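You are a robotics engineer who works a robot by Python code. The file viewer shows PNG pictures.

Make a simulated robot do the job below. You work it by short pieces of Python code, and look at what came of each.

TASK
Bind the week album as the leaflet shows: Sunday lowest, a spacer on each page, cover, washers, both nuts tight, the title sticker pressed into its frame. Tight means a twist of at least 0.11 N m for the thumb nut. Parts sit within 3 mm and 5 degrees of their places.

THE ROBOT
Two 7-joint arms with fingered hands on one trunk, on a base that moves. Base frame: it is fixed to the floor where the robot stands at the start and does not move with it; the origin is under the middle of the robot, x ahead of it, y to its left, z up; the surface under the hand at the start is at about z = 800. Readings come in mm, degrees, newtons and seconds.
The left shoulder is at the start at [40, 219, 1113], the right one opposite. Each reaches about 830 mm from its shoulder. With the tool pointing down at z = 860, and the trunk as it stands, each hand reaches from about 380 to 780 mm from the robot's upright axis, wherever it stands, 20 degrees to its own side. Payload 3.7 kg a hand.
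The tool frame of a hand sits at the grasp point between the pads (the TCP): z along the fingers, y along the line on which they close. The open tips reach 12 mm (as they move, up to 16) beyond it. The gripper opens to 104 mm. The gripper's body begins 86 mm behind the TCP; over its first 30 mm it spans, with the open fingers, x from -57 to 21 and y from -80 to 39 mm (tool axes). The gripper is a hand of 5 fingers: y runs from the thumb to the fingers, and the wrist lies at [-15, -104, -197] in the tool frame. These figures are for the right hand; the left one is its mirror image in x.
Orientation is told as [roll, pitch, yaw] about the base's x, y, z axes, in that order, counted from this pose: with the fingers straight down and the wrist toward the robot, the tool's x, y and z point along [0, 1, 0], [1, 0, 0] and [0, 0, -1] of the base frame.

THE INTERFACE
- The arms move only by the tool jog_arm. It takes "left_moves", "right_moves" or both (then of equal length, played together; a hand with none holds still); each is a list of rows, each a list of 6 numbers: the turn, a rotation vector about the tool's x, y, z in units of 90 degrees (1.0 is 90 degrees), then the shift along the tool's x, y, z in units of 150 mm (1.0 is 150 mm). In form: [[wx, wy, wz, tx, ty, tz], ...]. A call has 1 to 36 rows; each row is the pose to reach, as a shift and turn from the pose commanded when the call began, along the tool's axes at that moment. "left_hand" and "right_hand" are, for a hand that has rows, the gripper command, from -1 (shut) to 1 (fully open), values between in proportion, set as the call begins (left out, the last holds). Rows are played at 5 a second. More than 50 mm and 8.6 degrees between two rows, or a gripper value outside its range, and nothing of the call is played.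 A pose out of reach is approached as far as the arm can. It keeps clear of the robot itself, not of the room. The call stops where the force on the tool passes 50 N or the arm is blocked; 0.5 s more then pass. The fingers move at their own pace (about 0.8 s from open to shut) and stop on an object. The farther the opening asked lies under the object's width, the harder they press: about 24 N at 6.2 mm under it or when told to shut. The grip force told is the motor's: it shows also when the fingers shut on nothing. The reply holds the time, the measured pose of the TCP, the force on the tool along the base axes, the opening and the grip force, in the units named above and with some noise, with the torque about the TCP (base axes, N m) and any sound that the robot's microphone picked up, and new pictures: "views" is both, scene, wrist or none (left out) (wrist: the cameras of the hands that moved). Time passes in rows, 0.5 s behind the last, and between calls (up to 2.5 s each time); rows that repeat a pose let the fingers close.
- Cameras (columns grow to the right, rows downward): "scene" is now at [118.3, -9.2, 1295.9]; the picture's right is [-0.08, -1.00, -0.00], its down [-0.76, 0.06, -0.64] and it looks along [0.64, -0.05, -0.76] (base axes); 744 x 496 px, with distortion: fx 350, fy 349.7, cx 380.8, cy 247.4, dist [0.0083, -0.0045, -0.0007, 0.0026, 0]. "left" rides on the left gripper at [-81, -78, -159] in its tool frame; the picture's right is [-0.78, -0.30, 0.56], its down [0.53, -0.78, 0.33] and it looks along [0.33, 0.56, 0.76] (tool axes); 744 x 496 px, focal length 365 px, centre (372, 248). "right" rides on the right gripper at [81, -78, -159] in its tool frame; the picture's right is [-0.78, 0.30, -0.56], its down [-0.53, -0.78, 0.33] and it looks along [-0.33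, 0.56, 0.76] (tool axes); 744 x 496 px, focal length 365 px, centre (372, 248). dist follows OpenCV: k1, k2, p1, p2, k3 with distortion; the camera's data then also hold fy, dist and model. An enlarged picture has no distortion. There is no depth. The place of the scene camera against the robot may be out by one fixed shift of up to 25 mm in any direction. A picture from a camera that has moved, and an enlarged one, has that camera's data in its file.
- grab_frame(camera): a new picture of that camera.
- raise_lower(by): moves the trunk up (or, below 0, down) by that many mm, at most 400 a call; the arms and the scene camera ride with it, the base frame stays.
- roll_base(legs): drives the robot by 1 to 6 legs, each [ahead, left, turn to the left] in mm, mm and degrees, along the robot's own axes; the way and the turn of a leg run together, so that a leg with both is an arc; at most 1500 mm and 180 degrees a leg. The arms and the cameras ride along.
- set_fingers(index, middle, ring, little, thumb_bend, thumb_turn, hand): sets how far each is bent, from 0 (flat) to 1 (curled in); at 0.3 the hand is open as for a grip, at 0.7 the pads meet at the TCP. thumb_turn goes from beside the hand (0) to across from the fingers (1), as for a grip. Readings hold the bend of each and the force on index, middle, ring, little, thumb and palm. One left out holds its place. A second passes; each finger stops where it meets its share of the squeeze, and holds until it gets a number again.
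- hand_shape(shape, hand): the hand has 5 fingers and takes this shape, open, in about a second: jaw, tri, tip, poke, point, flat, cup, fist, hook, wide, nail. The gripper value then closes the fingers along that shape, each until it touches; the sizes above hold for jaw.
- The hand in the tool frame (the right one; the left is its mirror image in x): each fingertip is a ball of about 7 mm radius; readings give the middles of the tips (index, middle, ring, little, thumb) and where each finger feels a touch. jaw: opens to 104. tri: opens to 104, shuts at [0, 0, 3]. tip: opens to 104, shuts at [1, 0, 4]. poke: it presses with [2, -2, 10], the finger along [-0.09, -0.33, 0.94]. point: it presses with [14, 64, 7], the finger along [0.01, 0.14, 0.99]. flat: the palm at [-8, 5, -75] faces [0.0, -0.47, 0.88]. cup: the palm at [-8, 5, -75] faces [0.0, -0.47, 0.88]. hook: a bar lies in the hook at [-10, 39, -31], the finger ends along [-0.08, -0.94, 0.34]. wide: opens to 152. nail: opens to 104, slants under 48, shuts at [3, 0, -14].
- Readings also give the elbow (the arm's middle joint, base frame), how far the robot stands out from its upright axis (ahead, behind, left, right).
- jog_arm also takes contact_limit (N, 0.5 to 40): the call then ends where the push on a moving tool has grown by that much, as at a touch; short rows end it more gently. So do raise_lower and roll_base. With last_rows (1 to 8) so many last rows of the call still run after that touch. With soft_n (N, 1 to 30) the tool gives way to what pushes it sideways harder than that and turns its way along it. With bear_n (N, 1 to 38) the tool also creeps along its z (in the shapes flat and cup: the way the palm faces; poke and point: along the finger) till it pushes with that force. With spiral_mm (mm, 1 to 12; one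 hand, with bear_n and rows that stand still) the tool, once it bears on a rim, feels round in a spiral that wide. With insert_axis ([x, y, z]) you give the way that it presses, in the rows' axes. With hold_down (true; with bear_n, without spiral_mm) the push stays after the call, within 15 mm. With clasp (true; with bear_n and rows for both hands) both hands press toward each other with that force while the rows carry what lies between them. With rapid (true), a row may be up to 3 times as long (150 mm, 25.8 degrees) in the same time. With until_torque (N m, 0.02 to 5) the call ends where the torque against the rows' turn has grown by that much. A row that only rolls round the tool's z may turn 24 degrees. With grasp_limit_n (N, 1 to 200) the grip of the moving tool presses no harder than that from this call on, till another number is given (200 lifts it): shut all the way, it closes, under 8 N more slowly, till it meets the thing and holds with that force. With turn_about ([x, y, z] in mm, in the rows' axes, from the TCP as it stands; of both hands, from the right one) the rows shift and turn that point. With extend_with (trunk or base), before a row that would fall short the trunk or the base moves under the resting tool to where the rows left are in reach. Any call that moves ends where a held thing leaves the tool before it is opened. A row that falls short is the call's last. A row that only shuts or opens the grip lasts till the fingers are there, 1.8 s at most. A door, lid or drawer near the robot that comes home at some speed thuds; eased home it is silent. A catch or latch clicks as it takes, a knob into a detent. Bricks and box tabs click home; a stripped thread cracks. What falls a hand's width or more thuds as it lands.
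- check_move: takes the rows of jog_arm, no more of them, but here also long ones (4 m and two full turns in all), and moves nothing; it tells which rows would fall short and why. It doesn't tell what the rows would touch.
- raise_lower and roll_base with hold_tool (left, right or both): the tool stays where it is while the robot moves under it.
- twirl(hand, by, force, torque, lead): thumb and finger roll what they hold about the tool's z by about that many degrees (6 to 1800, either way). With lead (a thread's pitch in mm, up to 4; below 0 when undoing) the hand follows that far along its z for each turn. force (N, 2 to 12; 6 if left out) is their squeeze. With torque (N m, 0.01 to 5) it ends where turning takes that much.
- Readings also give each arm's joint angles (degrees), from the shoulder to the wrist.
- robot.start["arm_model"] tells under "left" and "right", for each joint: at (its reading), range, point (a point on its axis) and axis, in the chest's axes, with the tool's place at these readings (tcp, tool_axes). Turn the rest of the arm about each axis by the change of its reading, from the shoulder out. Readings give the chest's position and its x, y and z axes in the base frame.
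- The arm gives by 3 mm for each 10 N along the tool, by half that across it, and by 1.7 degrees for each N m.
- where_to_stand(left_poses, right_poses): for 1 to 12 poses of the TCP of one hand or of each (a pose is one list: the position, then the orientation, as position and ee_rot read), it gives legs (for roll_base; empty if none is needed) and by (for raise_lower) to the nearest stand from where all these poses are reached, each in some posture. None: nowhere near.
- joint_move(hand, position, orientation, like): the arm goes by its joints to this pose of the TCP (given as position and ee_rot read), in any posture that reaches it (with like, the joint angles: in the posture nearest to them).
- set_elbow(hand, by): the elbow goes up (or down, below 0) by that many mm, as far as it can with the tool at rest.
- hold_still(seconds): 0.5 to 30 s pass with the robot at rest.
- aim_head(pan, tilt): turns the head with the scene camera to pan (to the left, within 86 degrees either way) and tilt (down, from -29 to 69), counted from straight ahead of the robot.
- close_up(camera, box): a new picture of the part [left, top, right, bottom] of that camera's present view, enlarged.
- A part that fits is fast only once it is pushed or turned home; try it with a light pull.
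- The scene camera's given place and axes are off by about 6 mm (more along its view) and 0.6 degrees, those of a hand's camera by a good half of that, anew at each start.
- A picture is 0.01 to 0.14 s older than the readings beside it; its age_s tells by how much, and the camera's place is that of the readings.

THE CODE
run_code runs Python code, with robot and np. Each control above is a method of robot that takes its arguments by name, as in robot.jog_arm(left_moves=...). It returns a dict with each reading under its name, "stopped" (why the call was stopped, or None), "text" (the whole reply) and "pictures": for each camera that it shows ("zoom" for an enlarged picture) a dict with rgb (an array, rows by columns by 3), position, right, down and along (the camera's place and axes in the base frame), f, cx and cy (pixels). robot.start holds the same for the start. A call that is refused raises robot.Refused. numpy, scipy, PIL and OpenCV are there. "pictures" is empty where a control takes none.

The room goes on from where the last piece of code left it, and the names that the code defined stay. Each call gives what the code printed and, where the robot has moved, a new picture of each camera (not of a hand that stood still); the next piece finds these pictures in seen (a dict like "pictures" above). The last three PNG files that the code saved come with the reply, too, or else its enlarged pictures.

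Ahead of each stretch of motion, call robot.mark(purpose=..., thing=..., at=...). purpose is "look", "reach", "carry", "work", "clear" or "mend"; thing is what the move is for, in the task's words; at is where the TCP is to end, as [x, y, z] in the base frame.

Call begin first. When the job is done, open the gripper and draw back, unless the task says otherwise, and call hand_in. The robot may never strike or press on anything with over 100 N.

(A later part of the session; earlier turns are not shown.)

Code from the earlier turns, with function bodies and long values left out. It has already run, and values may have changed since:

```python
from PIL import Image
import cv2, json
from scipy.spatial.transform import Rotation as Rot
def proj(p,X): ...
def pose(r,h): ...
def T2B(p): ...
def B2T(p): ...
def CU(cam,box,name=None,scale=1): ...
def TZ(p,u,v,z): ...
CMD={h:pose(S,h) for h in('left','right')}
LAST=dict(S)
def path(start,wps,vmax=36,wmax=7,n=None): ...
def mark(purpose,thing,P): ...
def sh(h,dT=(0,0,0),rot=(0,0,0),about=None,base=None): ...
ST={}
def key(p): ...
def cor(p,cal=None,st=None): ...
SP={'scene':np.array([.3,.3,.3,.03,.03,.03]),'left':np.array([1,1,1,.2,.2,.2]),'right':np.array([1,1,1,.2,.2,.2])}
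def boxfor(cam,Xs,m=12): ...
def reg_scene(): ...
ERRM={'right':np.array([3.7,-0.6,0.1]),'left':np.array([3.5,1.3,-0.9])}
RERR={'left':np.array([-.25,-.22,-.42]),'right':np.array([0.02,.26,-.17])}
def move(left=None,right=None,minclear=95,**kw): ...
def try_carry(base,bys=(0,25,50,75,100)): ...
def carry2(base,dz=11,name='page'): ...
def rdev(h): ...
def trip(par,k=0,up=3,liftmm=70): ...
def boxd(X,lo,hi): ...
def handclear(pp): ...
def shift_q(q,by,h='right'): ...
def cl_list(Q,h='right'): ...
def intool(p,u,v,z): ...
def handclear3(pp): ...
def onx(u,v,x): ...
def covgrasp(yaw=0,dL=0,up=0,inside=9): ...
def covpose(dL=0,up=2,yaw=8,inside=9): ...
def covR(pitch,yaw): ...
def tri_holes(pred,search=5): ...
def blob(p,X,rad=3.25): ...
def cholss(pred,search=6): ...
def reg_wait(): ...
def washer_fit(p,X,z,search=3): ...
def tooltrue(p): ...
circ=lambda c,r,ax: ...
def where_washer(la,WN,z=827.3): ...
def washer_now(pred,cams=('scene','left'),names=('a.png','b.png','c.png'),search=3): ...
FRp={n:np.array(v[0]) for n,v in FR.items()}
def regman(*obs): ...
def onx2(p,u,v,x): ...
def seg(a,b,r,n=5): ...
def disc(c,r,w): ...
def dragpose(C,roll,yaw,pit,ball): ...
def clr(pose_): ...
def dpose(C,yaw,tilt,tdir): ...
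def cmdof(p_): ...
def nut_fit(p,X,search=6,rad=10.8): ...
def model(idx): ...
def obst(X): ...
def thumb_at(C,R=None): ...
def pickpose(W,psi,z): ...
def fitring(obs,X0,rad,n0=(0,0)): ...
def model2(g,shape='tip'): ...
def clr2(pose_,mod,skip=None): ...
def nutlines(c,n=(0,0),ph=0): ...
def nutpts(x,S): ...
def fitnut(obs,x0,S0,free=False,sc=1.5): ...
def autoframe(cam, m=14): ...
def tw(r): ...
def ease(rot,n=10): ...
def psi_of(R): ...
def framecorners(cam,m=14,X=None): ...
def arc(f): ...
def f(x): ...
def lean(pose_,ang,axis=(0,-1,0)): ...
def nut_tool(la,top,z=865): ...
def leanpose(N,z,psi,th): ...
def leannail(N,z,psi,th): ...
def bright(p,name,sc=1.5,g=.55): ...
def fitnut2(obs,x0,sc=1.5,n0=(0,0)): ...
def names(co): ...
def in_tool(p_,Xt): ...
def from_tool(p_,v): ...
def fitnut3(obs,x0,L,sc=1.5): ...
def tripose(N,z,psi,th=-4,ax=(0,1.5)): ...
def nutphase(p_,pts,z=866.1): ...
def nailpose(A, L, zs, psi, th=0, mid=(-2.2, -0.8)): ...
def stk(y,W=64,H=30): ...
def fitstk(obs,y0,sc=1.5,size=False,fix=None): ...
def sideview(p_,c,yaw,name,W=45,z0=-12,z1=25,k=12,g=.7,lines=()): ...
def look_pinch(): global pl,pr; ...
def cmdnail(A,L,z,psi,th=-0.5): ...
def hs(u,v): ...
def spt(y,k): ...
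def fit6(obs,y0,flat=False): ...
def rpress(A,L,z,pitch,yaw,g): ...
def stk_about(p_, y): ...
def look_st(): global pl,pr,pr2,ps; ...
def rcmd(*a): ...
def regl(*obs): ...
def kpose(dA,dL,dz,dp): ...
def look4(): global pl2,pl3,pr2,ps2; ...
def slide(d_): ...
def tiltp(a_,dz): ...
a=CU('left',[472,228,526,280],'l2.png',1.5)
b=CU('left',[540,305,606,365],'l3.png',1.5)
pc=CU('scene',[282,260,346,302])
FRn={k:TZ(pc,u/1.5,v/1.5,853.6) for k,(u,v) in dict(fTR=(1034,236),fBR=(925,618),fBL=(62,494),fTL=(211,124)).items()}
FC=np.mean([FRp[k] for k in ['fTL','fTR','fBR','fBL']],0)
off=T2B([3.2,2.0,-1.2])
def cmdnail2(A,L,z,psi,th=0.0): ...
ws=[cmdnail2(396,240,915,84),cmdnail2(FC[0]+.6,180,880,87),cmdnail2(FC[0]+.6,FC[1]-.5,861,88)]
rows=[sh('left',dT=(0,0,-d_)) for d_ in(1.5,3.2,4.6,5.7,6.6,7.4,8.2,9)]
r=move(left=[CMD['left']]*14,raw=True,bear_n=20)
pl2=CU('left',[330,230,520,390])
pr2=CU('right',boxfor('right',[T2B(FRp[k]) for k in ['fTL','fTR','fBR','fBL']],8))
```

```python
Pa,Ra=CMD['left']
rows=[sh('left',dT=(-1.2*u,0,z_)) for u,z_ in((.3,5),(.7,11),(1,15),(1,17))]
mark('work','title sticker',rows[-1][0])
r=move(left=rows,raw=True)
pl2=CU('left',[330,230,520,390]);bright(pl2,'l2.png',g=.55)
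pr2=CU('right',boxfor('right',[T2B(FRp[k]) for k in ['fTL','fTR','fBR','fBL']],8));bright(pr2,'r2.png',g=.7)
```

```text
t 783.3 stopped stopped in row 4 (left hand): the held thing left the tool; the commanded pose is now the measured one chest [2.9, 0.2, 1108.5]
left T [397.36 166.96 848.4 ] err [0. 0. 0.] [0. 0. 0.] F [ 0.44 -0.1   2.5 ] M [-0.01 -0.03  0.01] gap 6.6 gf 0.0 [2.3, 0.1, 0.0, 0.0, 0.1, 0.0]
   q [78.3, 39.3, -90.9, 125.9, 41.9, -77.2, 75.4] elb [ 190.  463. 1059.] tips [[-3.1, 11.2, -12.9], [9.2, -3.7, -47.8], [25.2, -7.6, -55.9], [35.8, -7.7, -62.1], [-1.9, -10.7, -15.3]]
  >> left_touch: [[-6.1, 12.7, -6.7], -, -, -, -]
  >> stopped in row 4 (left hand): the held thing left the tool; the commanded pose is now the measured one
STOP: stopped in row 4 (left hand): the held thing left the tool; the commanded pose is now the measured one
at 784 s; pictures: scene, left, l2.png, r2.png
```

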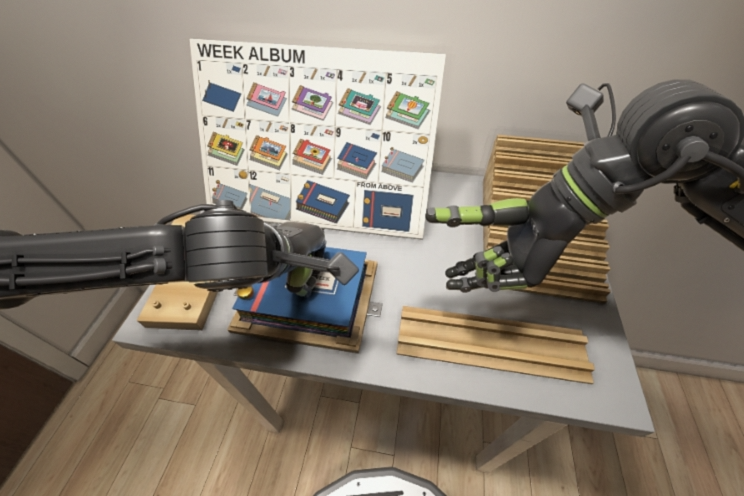

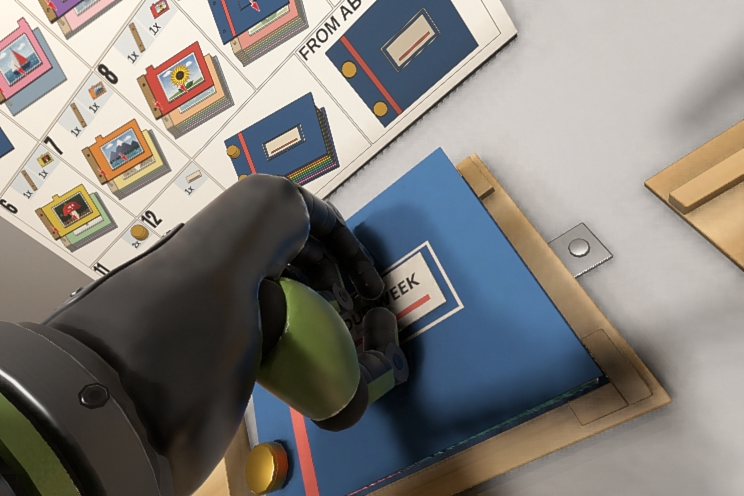

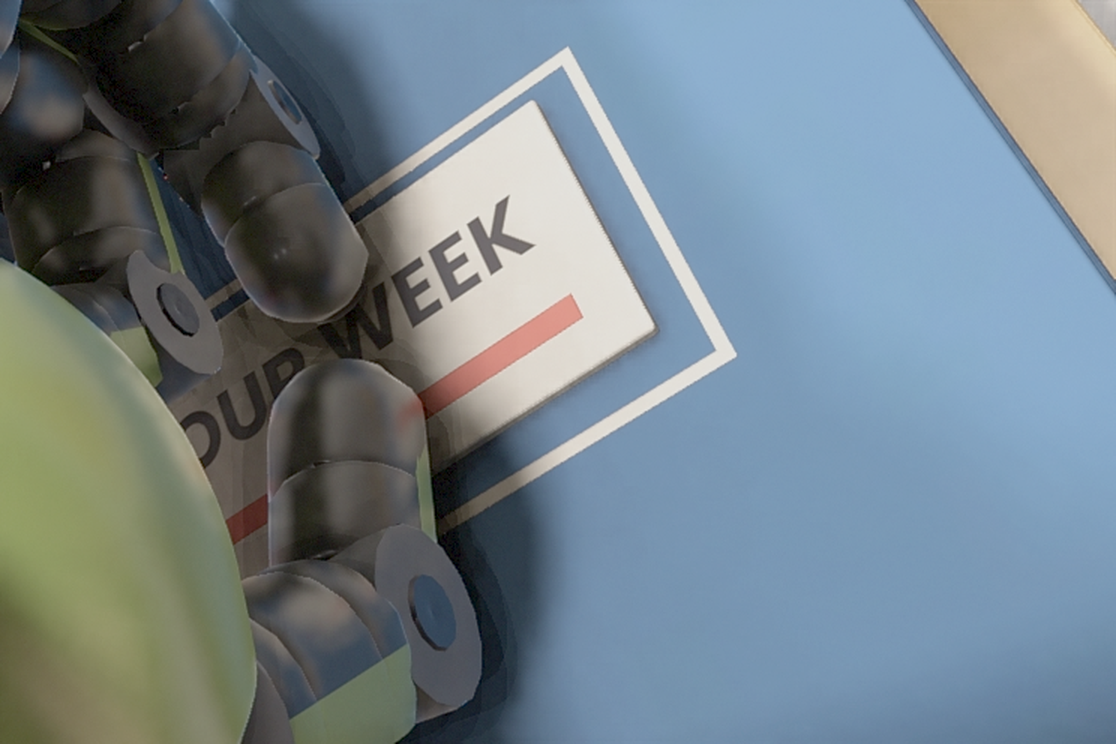

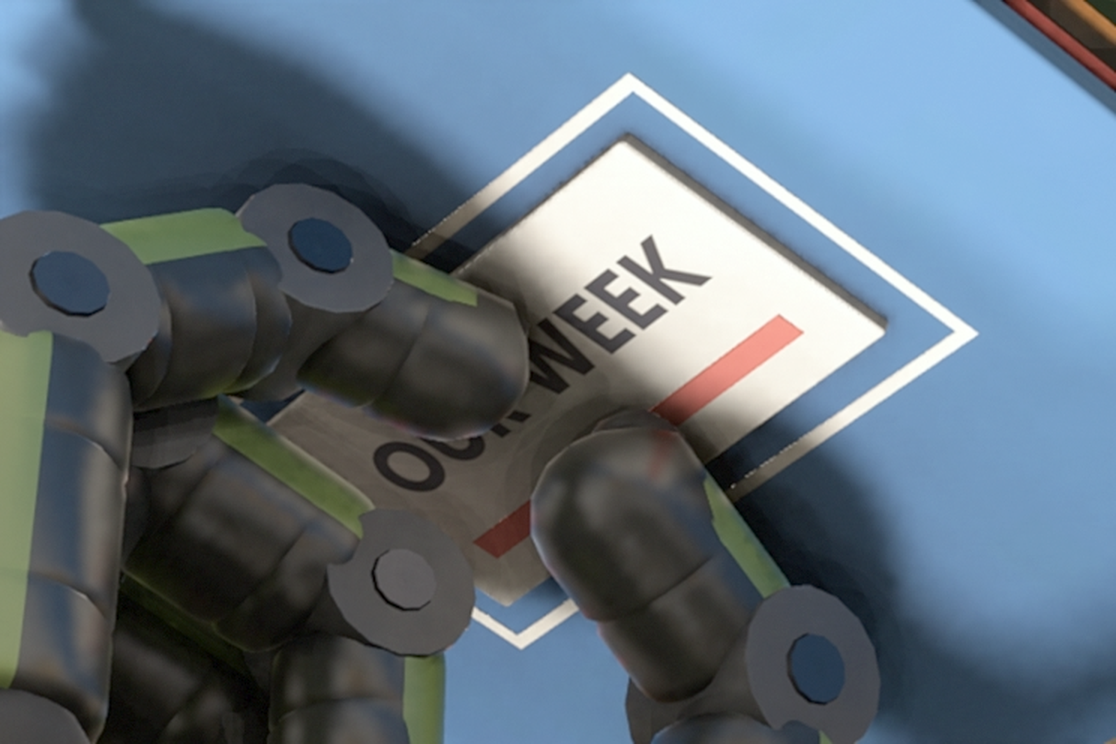

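```python
for k in SP: SP[k]=np.array([2,2,2,.25,.25,.25])
regl((pl2,'fTR',568,46),(pl2,'fBR',737,355),(pl2,'fBR-fBL',441,535),(pl2,'fTL-fTR',204,299))
regl((pr2,'fTR',629,72),(pr2,'fBR',979,334),(pr2,'fBL',523,651),(pr2,'fTL-fTR',412,245))
obs=[(pl2,'FR',534,100),(pl2,'NR',655,329),(pl2,'rTR',572,293),(pl2,'rBR',584,316),(pl2,'kB',537,246),(pl2,'kT',510,195),(pl2,'FR-FL',220,322),(pl2,'rBR-rBL',235,545),
(pr2,'FR',624,141),(pr2,'NR',884,331),(pr2,'NL',508,607),(pr2,'rTR',779,314),(pr2,'rBR',804,333),(pr2,'rTL',473,542),(pr2,'rBL',498,558),(pr2,'kB',713,279),(pr2,'kT',652,235)]
ys=fit6(obs,[396,167,855,0,0,0]);st_t=in_tool(pl2,ys[:3]);print(st_t)
Pa,Ra=CMD['left'];cst=Pa+Ra@st_t
Rn=Ra@Rot.from_rotvec(np.radians([-3,0,0])).as_matrix()
# near edge 2.2 mm ahead of the thumb nail's front (tool y=-21.5 at 36 mm), nail 4 mm over the cover
w=(cst+T2B([-15-2.2,0,-1.8+4.0])-Rn@np.array([-2.2,-21.5,-7.8]),Rn);print(B2T(w[0]-Pa))
mark('work','title sticker',w[0]-[0,0,4])
r=move(left=[sh('left',dT=(0,0,2.5)),sh('left',dT=(0,0,5))],raw=True,quiet=True)
rows=path(CMD['left'],[w],vmax=2,wmax=1.5)+[(w[0]-[0,0,d_],Rn) for d_ in(1.2,2.2,3,3.7,4.3,4.9,5.5,6.1)]
r=move(left=rows,raw=True,lg=36,contact_limit=1.8)
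pl2=CU('left',[330,230,520,390]);bright(pl2,'l2.png',g=.55)
pr2=CU('right',[192,238,282,318]);bright(pr2,'r2.png',g=.6)
```

```text
left [-1.05  1.57  0.86 -0.12 -0.04 -0.14] [-0.3 -0.2  0.3  0.2 -0.4 -0.4]
right [-1.43  1.52  0.5   0.05 -0.15 -0.05] [-0.4 -0.2  0.3  0.1 -0.3 -0.3 -0.6]
sticker A,L,z,yaw,rollA,pitchL [397.13 167.76 855.25   0.16  -0.22   0.5 ] rms 0.21 off [ 0.63 -0.44  1.65]
[-1.58  0.58 -8.4 ]
[ 5.26 -0.16  3.92]
t 787.7 stopped stopped in row 8 (left hand): the force on the tool changed by as much as was asked; the commanded pose now lies on the row's line, as far along as the tool got chest [3.2, 0.1, 1108.5]
left T [402.29 167.03 848.6 ] err [0. 0. 0.] [0. 0. 0.] F [-0.73 -0.38  0.7 ] M [-0.02  0.05  0.  ] gap 36.4 gf 0.2 [0.1, 0.1, 0.1, 0.1, 0.2, 0.0]
   q [77.4, 39.5, -91.1, 126.6, 38.0, -76.9, 76.4] elb [ 189.  465. 1054.] tips [[-0.4, 24.6, -12.8], [8.7, -3.7, -47.4], [24.9, -7.4, -55.2], [35.9, -8.3, -60.9], [-2.5, -25.5, -15.5]]
STOP: stopped in row 8 (left hand): the force on the tool changed by as much as was asked; the commanded pose now lies on the row's line, as far along as the tool got
at 788 s; pictures: scene, left, l2.png, r2.png
```

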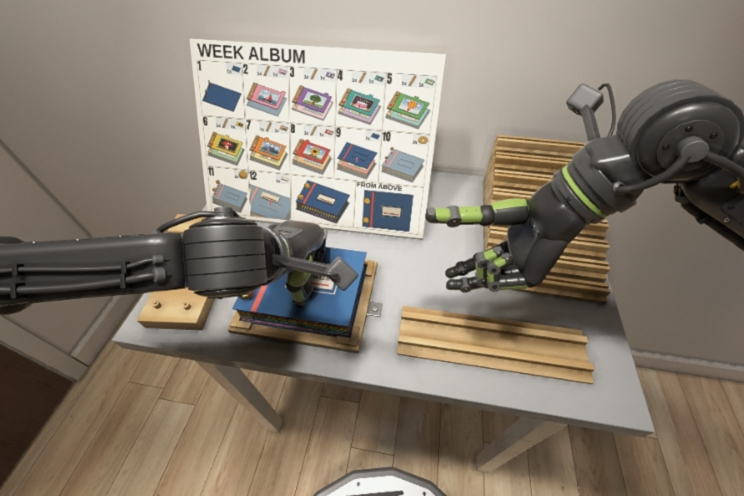

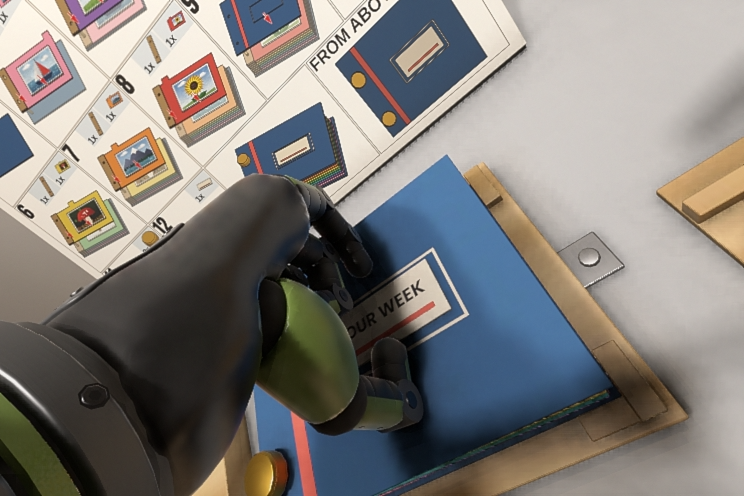

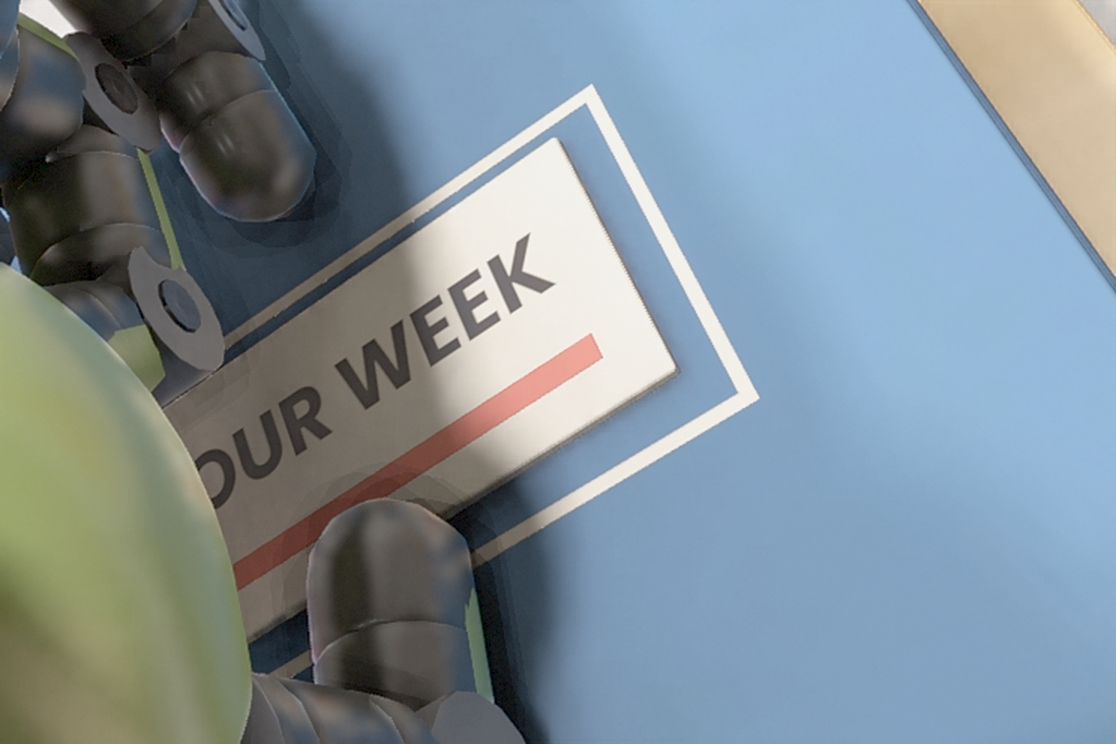

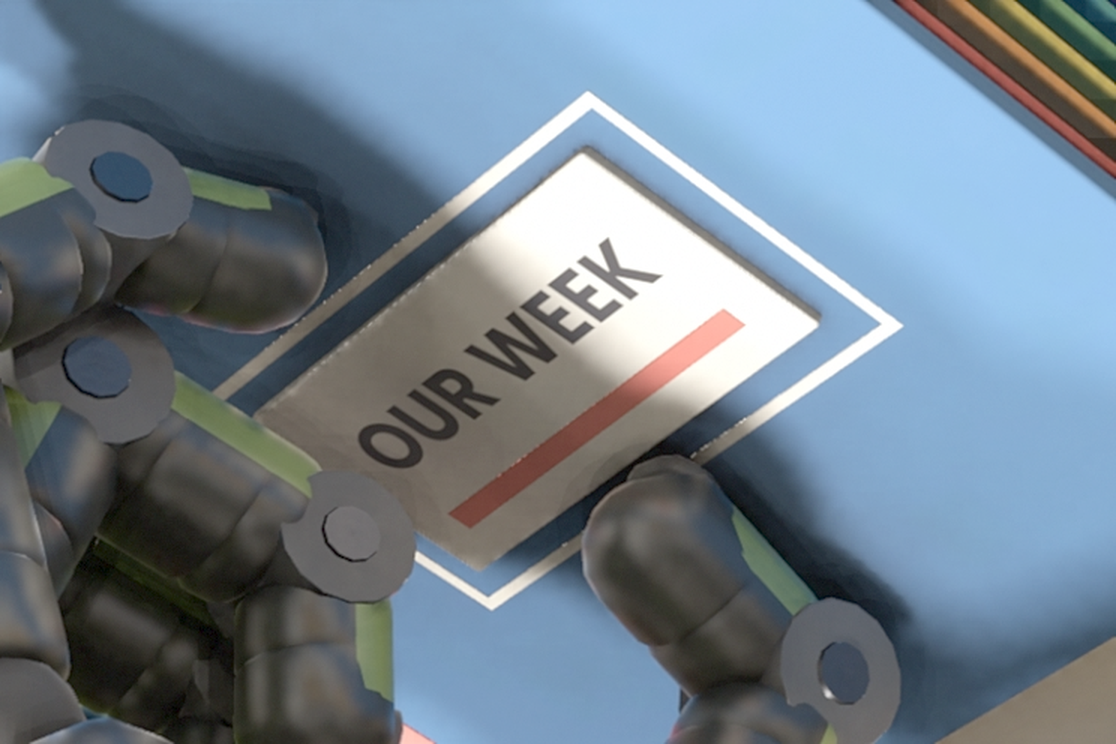

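```python
def gray(p_): g_=p_['rgb'].astype(np.float32).mean(2);g_=np.log(g_+10);return cv2.GaussianBlur(g_,(0,0),1)-cv2.GaussianBlur(g_,(0,0),6)
ref=gray(pr2)
def track(g_,box):
    x0,y0,x1,y1=[int(v/1.5) for v in box];T_=ref[y0:y1,x0:x1];m_=16
    res=cv2.matchTemplate(g_[y0-m_:y1+m_,x0-m_:x1+m_],T_,cv2.TM_CCOEFF_NORMED);j,i=np.unravel_index(res.argmax(),res.shape)
    j=min(max(j,1),2*m_-1);i=min(max(i,1),2*m_-1)
    sub=lambda a_,b_,c_:.5*(a_-c_)/(a_-2*b_+c_)
    return np.array([i-m_+sub(*res[j,i-1:i+2]),j-m_+sub(*res[j-1:j+2,i])])
q=cor(pr2);J=np.array([proj(q,T2B(FC+d_))-proj(q,T2B(FC)) for d_ in([1,0,0],[0,1,0])]).T
def rel():
    global pr3
    pr3=CU('right',[192,238,282,318]);g_=gray(pr3)
    fr=(track(g_,(550,75,630,135))+track(g_,(850,290,920,355)))/2;st=track(g_,(520,240,670,345))
    return np.linalg.solve(J,st-fr).round(2),np.linalg.solve(J,fr).round(2)
print(rel())
mark('work','title sticker',CMD['left'][0]+T2B([2,0,0]))
for i in range(8):
    r=move(left=[sh('left',dT=(0.4,0,0))],raw=True,quiet=True)
    d_,f_=rel();F_=r['left_finger forces'][4]
    print(i,'sticker vs frame',d_,'frame',f_,'thumb',F_,B2T(r['left_force']),[l for l in r['text'].split('\n') if 'touch' in l],B2T(r['left_position']))
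    if F_>=0.8 or abs(d_[0])>0.45: break
bright(pr3,'r2.png',g=.6)
```

```text
(array([0.01, 0.01]), array([-0.04,  0.09]))
0 sticker vs frame [0.01 0.01] frame [-0.04  0.08] thumb 0.1 [0.07 0.12 0.3 ] [] [403.14 168.58 847.9 ]
1 sticker vs frame [-0.03 -0.  ] frame [-0.17  0.4 ] thumb 0.1 [-0.07  0.29  0.2 ] [] [404.25 166.99 848.6 ]
2 sticker vs frame [ 0.02 -0.02] frame [-0.1   0.33] thumb 0.1 [-0.73 -0.38 -0.6 ] [] [404.35 167.02 848.6 ]
3 sticker vs frame [ 0.04 -0.01] frame [-0.15  0.37] thumb 0.0 [0.51 0.02 1.4 ] [] [404.89 168.59 848.1 ]
4 sticker vs frame [ 0.02 -0.01] frame [-0.12  0.34] thumb 0.0 [-0.34  0.12  0.5 ] [] [404.99 168.61 848.3 ]
5 sticker vs frame [0.04 0.02] frame [-0.14  0.39] thumb 0.0 [-0.22 -0.36  0.  ] [] [406.   168.24 848.5 ]
6 sticker vs frame [ 0.02 -0.01] frame [-0.1   0.36] thumb 0.0 [-0.61 -0.04  0.3 ] [] [406.1  168.27 848.7 ]
7 sticker vs frame [ 0.03 -0.01] frame [-0.13  0.37] thumb 0.0 [-0.04  0.61  0.2 ] [] [406.1  168.27 848.6 ]
at 794 s; pictures: scene, r2.png
```

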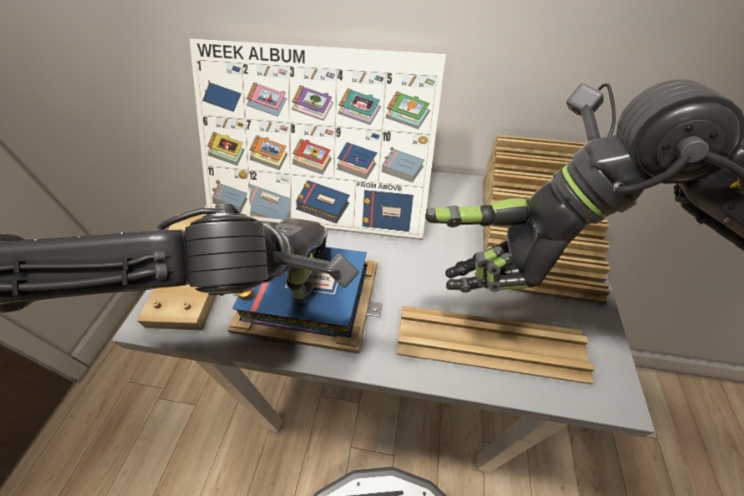

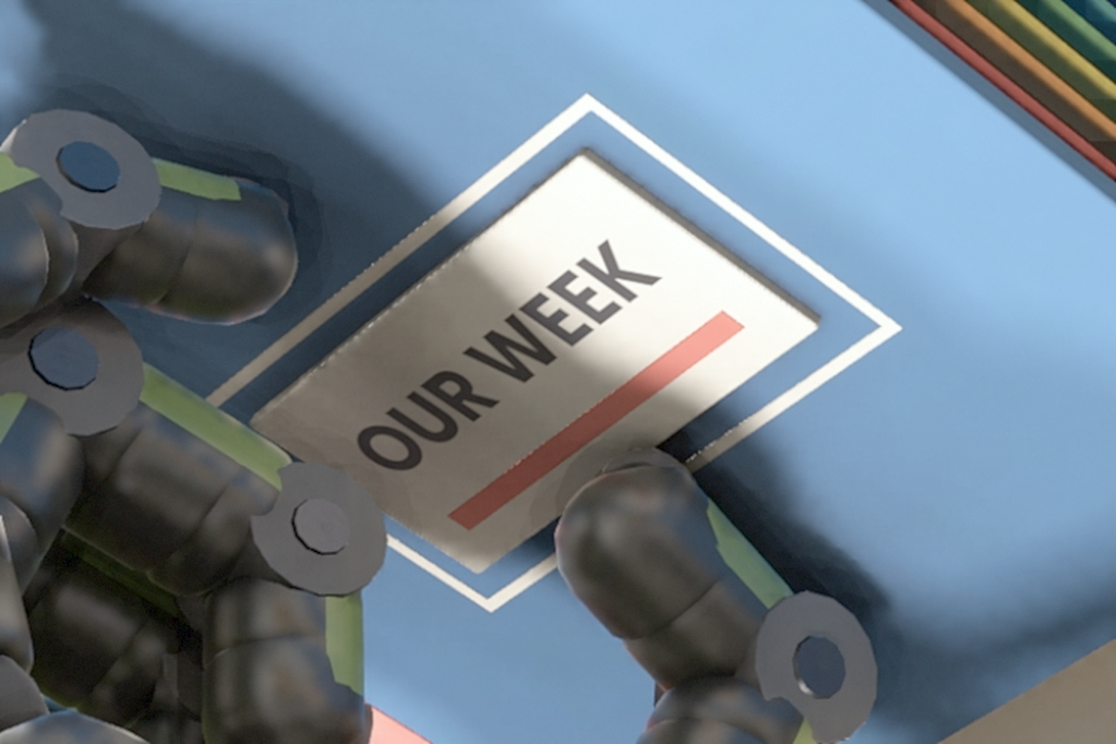

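```python
a=CU('right',[180,215,300,335],'a.png')
b=robot.grab_frame(camera='left')
Image.fromarray(b['pictures']['left']['rgb']).save('b.png')
c=robot.grab_frame(camera='scene')
Image.fromarray(c['pictures']['scene']['rgb']).save('c.png')
print(rel())
print(B2T(CMD['left'][0]),ERRM,RERR)
```

```text
(array([ 0.03, -0.01]), array([-0.13,  0.38]))
[401.99 165.73 849.5 ] {'right': array([ 3.7, -0.6,  0.1]), 'left': array([ 3.5,  1.3, -0.9])} {'left': array([-0.25, -0.22, -0.42]), 'right': array([ 0.02,  0.26, -0.17])}
at 796 s; pictures: a.png, b.png, c.png
```

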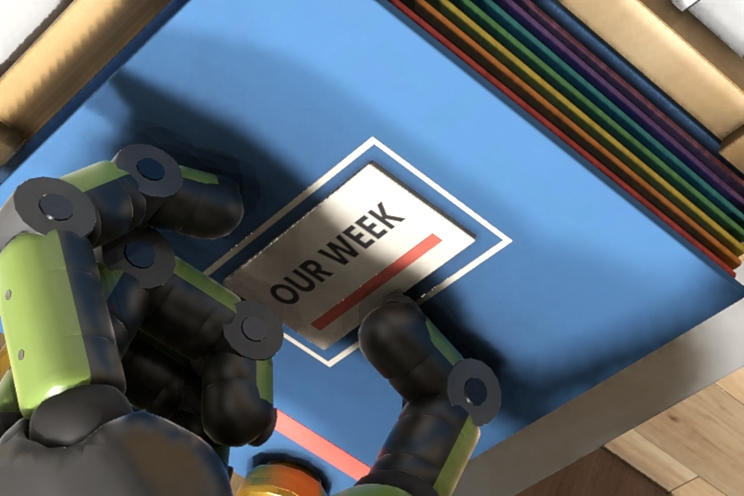

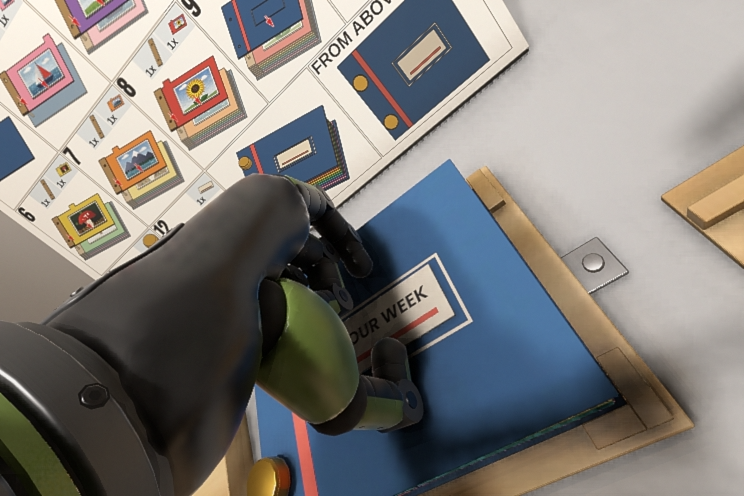

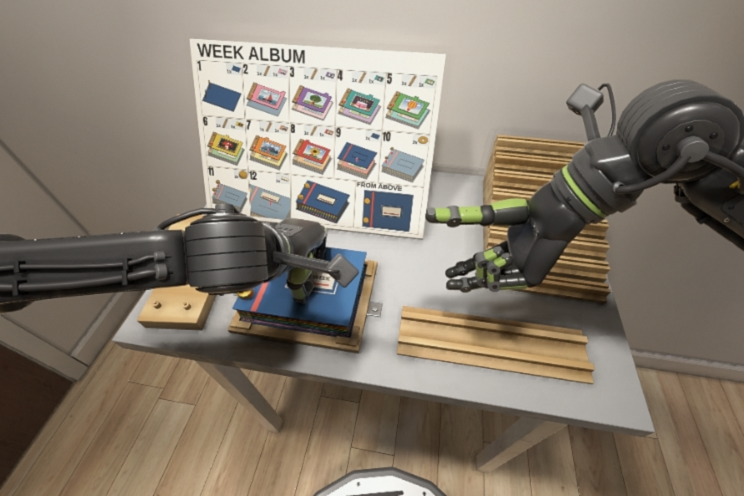

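```python
P0=pose(LAST,'left')[0]
mark('work','title sticker',P0+T2B((-4.5,0,-1.8)))
r=move(left=[sh('left',dT=(-4.5,0,0)),sh('left',dT=(-4.8,0,-1.2))],vmax=5,quiet=True)
print(B2T(pose(r,'left')[0]),r['left_finger forces'],B2T(r['left_force']),rel())
for i in range(4):
    if r['left_finger forces'][4]>=0.2: break
    r=move(left=[sh('left',dT=(0,0,-0.35))],quiet=True)
    print(B2T(pose(r,'left')[0]),r['left_finger forces'],B2T(r['left_force']),rel())
a=CU('right',[192,238,282,318],'a.png')
```

```text
[400.82 168.42 847.9 ] [0.0, 0.0, 0.1, 0.0, 0.1, 0.0] [-0.34  0.54  0.4 ] (array([ 0.02, -0.  ]), array([-0.11,  0.4 ]))
[402.66 168.87 848.9 ] [0.1, 0.0, 0.1, 0.0, 0.1, 0.0] [-0.17  0.27  0.1 ] (array([ 0.04, -0.  ]), array([-0.15,  0.37]))
[402.59 168.75 849.  ] [0.1, 0.0, 0.0, 0.0, 0.0, 0.1] [-0.78 -1.01 -0.4 ] (array([ 0.03, -0.01]), array([-0.12,  0.36]))
[400.74 168.71 848.2 ] [0.0, 0.0, 0.0, 0.1, 0.0, 0.0] [-0.14  0.17  0.1 ] (array([ 0.02, -0.02]), array([-0.09,  0.32]))
[401.62 169.75 846.5 ] [0.1, 0.0, 0.0, 0.1, 0.0, 0.0] [ 0.75 -0.13 -0.2 ] (array([-0.02,  0.  ]), array([-0.19,  0.41]))
at 800 s; pictures: scene, left, a.png
```

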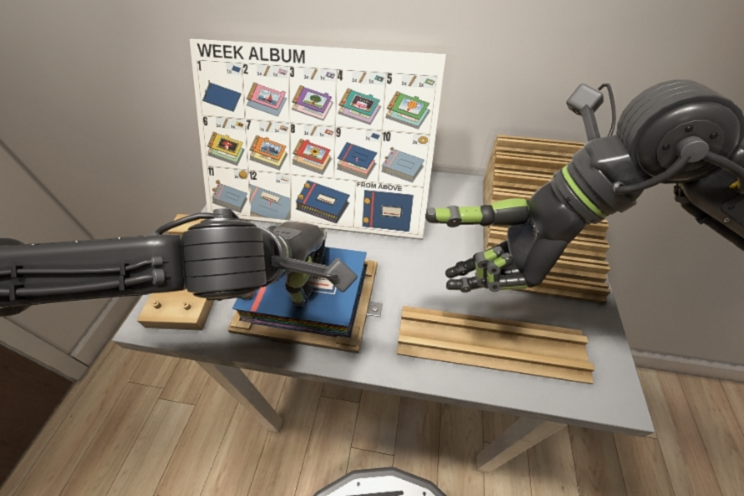

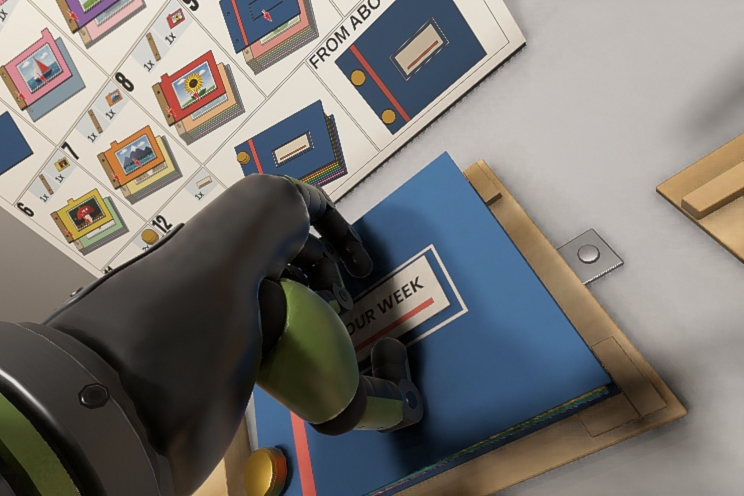

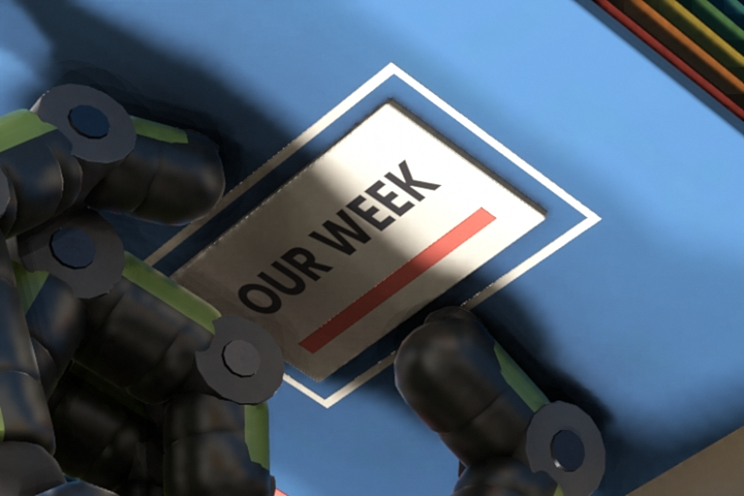

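```python
for i in range(5):
    r=move(left=[sh('left',dT=(0,0,-0.4))],quiet=True)
    print(B2T(CMD['left'][0]),B2T(pose(r,'left')[0]),r['left_finger forces'],B2T(r['left_force']),rel())
    if max(r['left_finger forces'])>=0.25: break
a=CU('right',[192,238,282,318],'a.png')
```

```text
[397.19 165.73 846.5 ] [401.48 169.92 846.5 ] [0.0, 0.0, 0.0, 0.1, 0.0, 0.0] [-0.04  1.02  0.3 ] (array([0.04, 0.  ]), array([-0.14,  0.39]))
[397.19 165.73 846.1 ] [401.41 169.8  846.5 ] [0.0, 0.0, 0.0, 0.0, 0.0, 0.1] [ 0.12 -0.07 -0.4 ] (array([ 0.02, -0.01]), array([-0.12,  0.4 ]))
[397.19 165.73 845.7 ] [401.34 167.11 846.8 ] [0.0, 0.0, 0.0, 0.1, 2.2, 0.0] [0.04 1.96 2.2 ] (array([-0.04,  0.04]), array([-0.02,  0.18]))
at 804 s; pictures: scene, a.png
```

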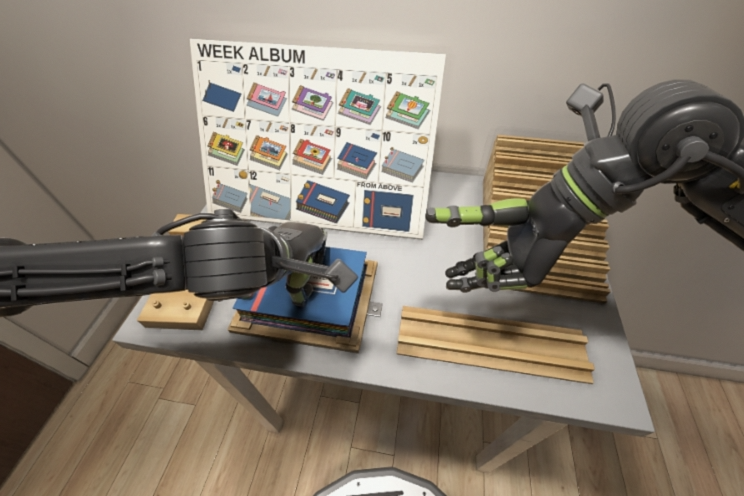

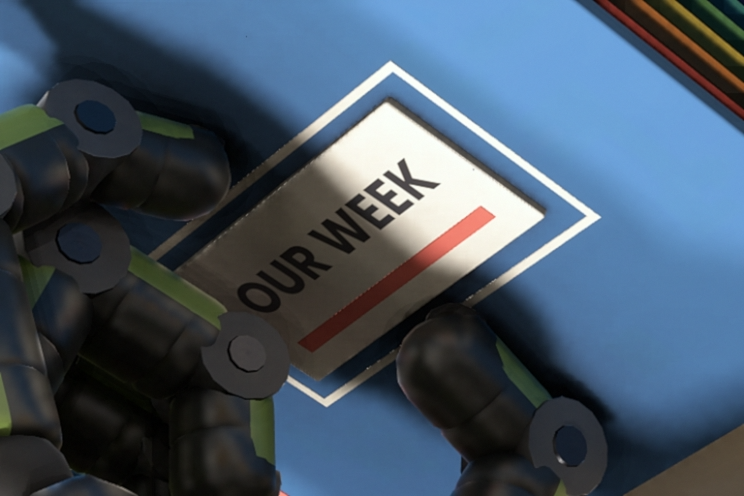

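```python
mark('work','title sticker',pose(LAST,'left')[0]+T2B((3,0,0.6)))
r=move(left=[sh('left',dT=(0.4,0,0.7))],quiet=True)
print(B2T(CMD['left'][0]),B2T(pose(r,'left')[0]),r['left_finger forces'],B2T(r['left_force']),rel())
f0=r['left_finger forces'][4]
for i in range(9):
    r=move(left=[sh('left',dT=(0.4,0,0))],quiet=True)
    d,fr_=rel()
    print(B2T(CMD['left'][0]),B2T(pose(r,'left')[0]),r['left_finger forces'],B2T(r['left_force']),d,fr_)
    if r['left_finger forces'][4]>=f0+0.9 or np.linalg.norm(d)>0.4: break
a=CU('right',[192,238,282,318],'a.png')
```

```text
[397.59 165.73 846.4 ] [401.56 167.47 847.2 ] [0.0, 0.0, 0.1, 0.0, 2.1, 0.1] [-1.46 -0.36  2.4 ] (array([-0.08,  0.06]), array([0.62, 0.3 ]))
[397.99 165.73 846.4 ] [402.2  169.07 846.7 ] [0.0, 0.1, 0.0, 0.0, 3.7, 0.0] [-0.51  0.39  4.7 ] [-0.15  0.07] [ 1.13 -0.  ]
at 806 s; pictures: scene, a.png
```

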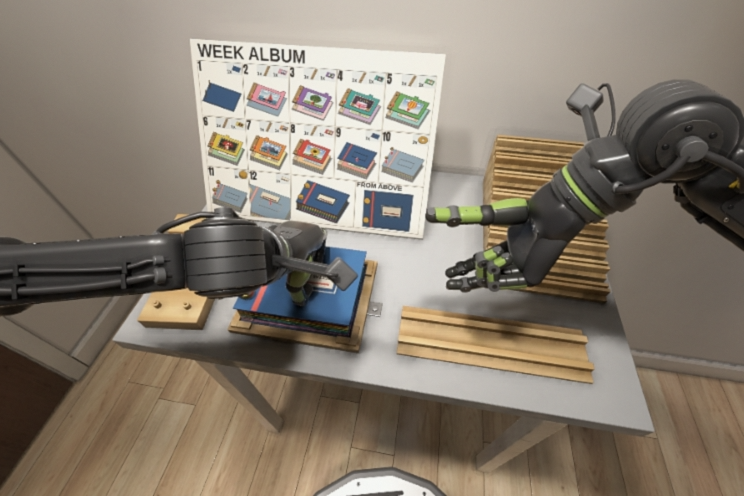

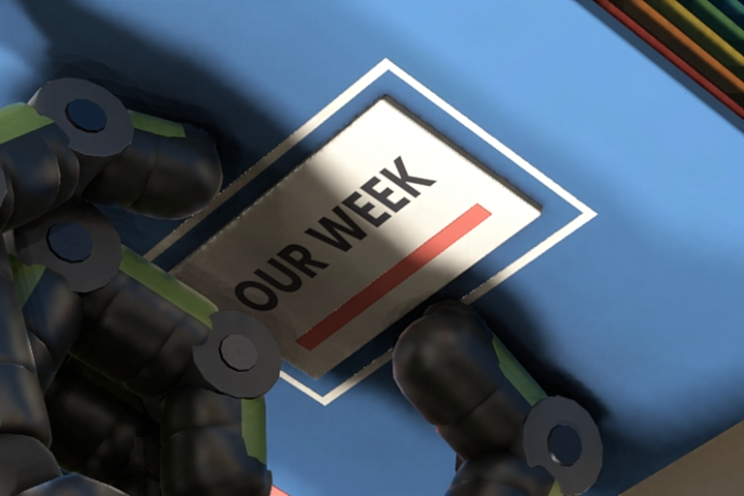

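```python
for i in range(5):
    r=move(left=[sh('left',dT=(0,0,0.8 if i==0 else 0.4))],quiet=True)
    d,fr_=rel()
    print(B2T(CMD['left'][0]),B2T(pose(r,'left')[0]),r['left_finger forces'],B2T(r['left_force']),d,fr_)
    if r['left_finger forces'][4]<0.5: break
a=CU('right',[192,238,282,318],'a.png')
```

```text
[397.99 165.73 847.2 ] [402.5  169.55 846.8 ] [0.1, 0.1, 0.0, 0.0, 1.0, 0.0] [-0.41 -0.41  1.3 ] [-0.13  0.03] [0.69 0.55]
[397.99 165.73 847.6 ] [403.03 169.47 846.1 ] [0.0, 0.1, 0.0, 0.0, 0.5, 0.1] [-0.49 -0.53  0.8 ] [-0.15  0.06] [0.92 0.55]
[397.99 165.73 848.  ] [404.15 169.95 847.6 ] [0.0, 0.0, 0.0, 0.1, 0.0, 0.0] [-0.07 -0.12  0.  ] [-0.14  0.05] [0.95 0.28]
at 810 s; pictures: scene, a.png
```

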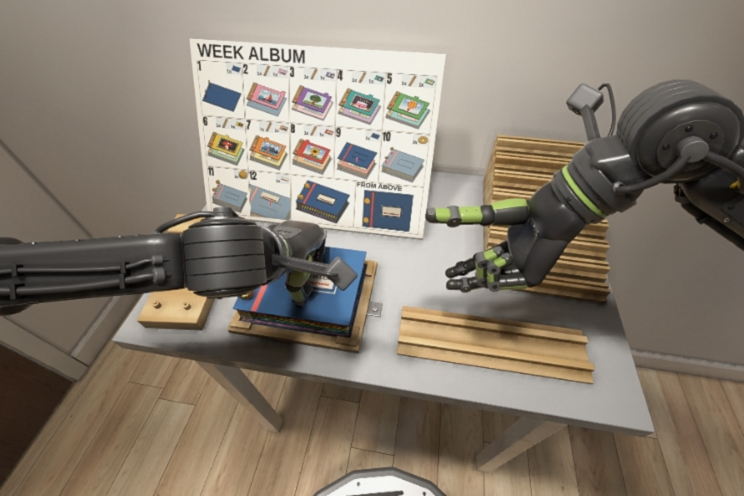

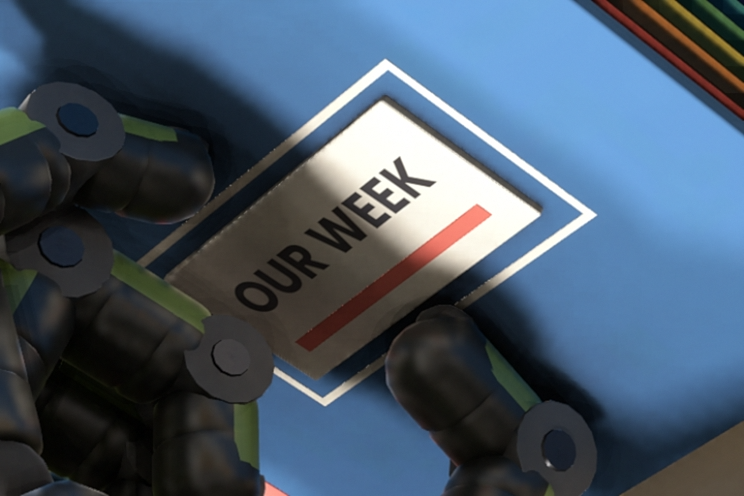

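```python
d0=rel()[0]
for i in range(9):
    r=move(left=[sh('left',dT=(0.5,0,0))],quiet=True)
    d,fr_=rel()
    print(B2T(CMD['left'][0]),B2T(pose(r,'left')[0]),r['left_finger forces'],B2T(r['left_force']),d-d0,fr_)
    if r['left_finger forces'][4]>=0.8 or np.linalg.norm(d-d0)>0.4: break
a=CU('right',[192,238,282,318],'a.png')
print([l for l in r['text'].split('\n') if 'touch' in l.lower()])
```

```text
[398.49 165.73 848.  ] [402.51 168.63 848.5 ] [0.0, 0.0, 0.1, 0.0, 0.1, 0.0] [-0.   -0.41  0.1 ] [-0.04 -0.04] [0.86 0.37]
[398.99 165.73 848.  ] [403.32 168.72 848.4 ] [0.0, 0.0, 0.0, 0.0, 0.1, 0.1] [ 0.56  0.24 -0.1 ] [-0.03 -0.04] [0.82 0.38]
[399.49 165.73 848.  ] [404.41 169.3  847.3 ] [0.0, 0.0, 0.1, 0.0, 0.1, 0.0] [-1.45  0.06  0.9 ] [-0.02  0.02] [1.11 0.28]
[399.99 165.73 848.  ] [404.52 167.99 848.6 ] [0.1, 0.0, 0.1, 0.0, 0.0, 0.0] [ 0.36 -1.05  1.3 ] [-0.06 -0.01] [1.11 0.37]
[400.49 165.73 848.  ] [405.59 168.66 848.6 ] [0.0, 0.0, 0.0, 0.1, 0.2, 0.1] [ 0.02 -0.1  -0.2 ] [-0.14  0.03] [1.77 0.26]
[400.99 165.73 848.  ] [406.37 168.44 848.9 ] [0.0, 0.0, 0.0, 0.0, 1.6, 0.1] [-1.67  0.11  0.9 ] [-0.33 -0.11] [3.1  0.33]
['left_touch: [-, -, -, -, [1.9, -21.2, -6.9]]']
at 817 s; pictures: scene, a.png
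```

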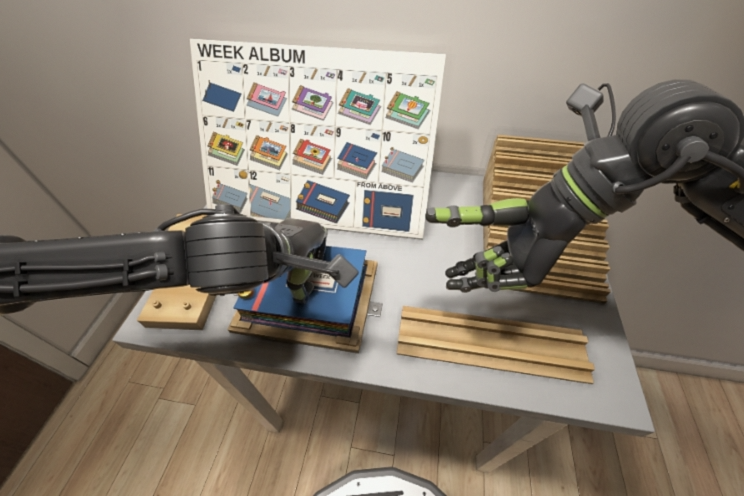

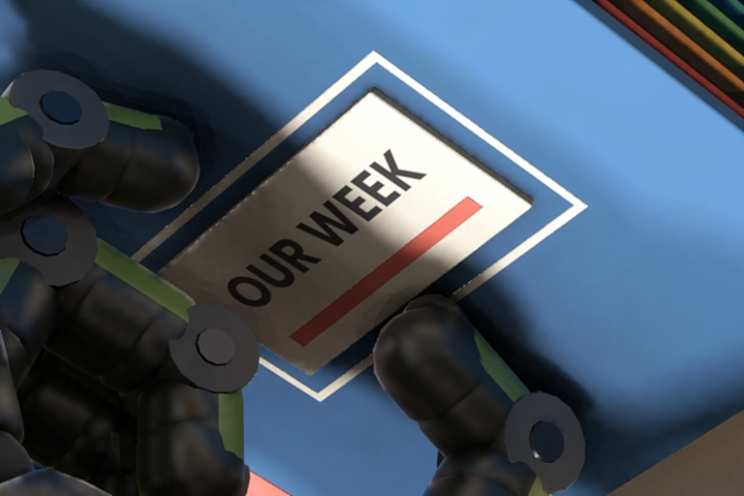

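```python
a=CU('right',[150,180,350,380],'a.png',1.5)
b=CU('left',[330,120,730,420],'b.png',1.5)
c=CU('scene',[215,230,395,360],'c.png',1.5)
```

```text
at 820 s; pictures: a.png, b.png, c.png
```

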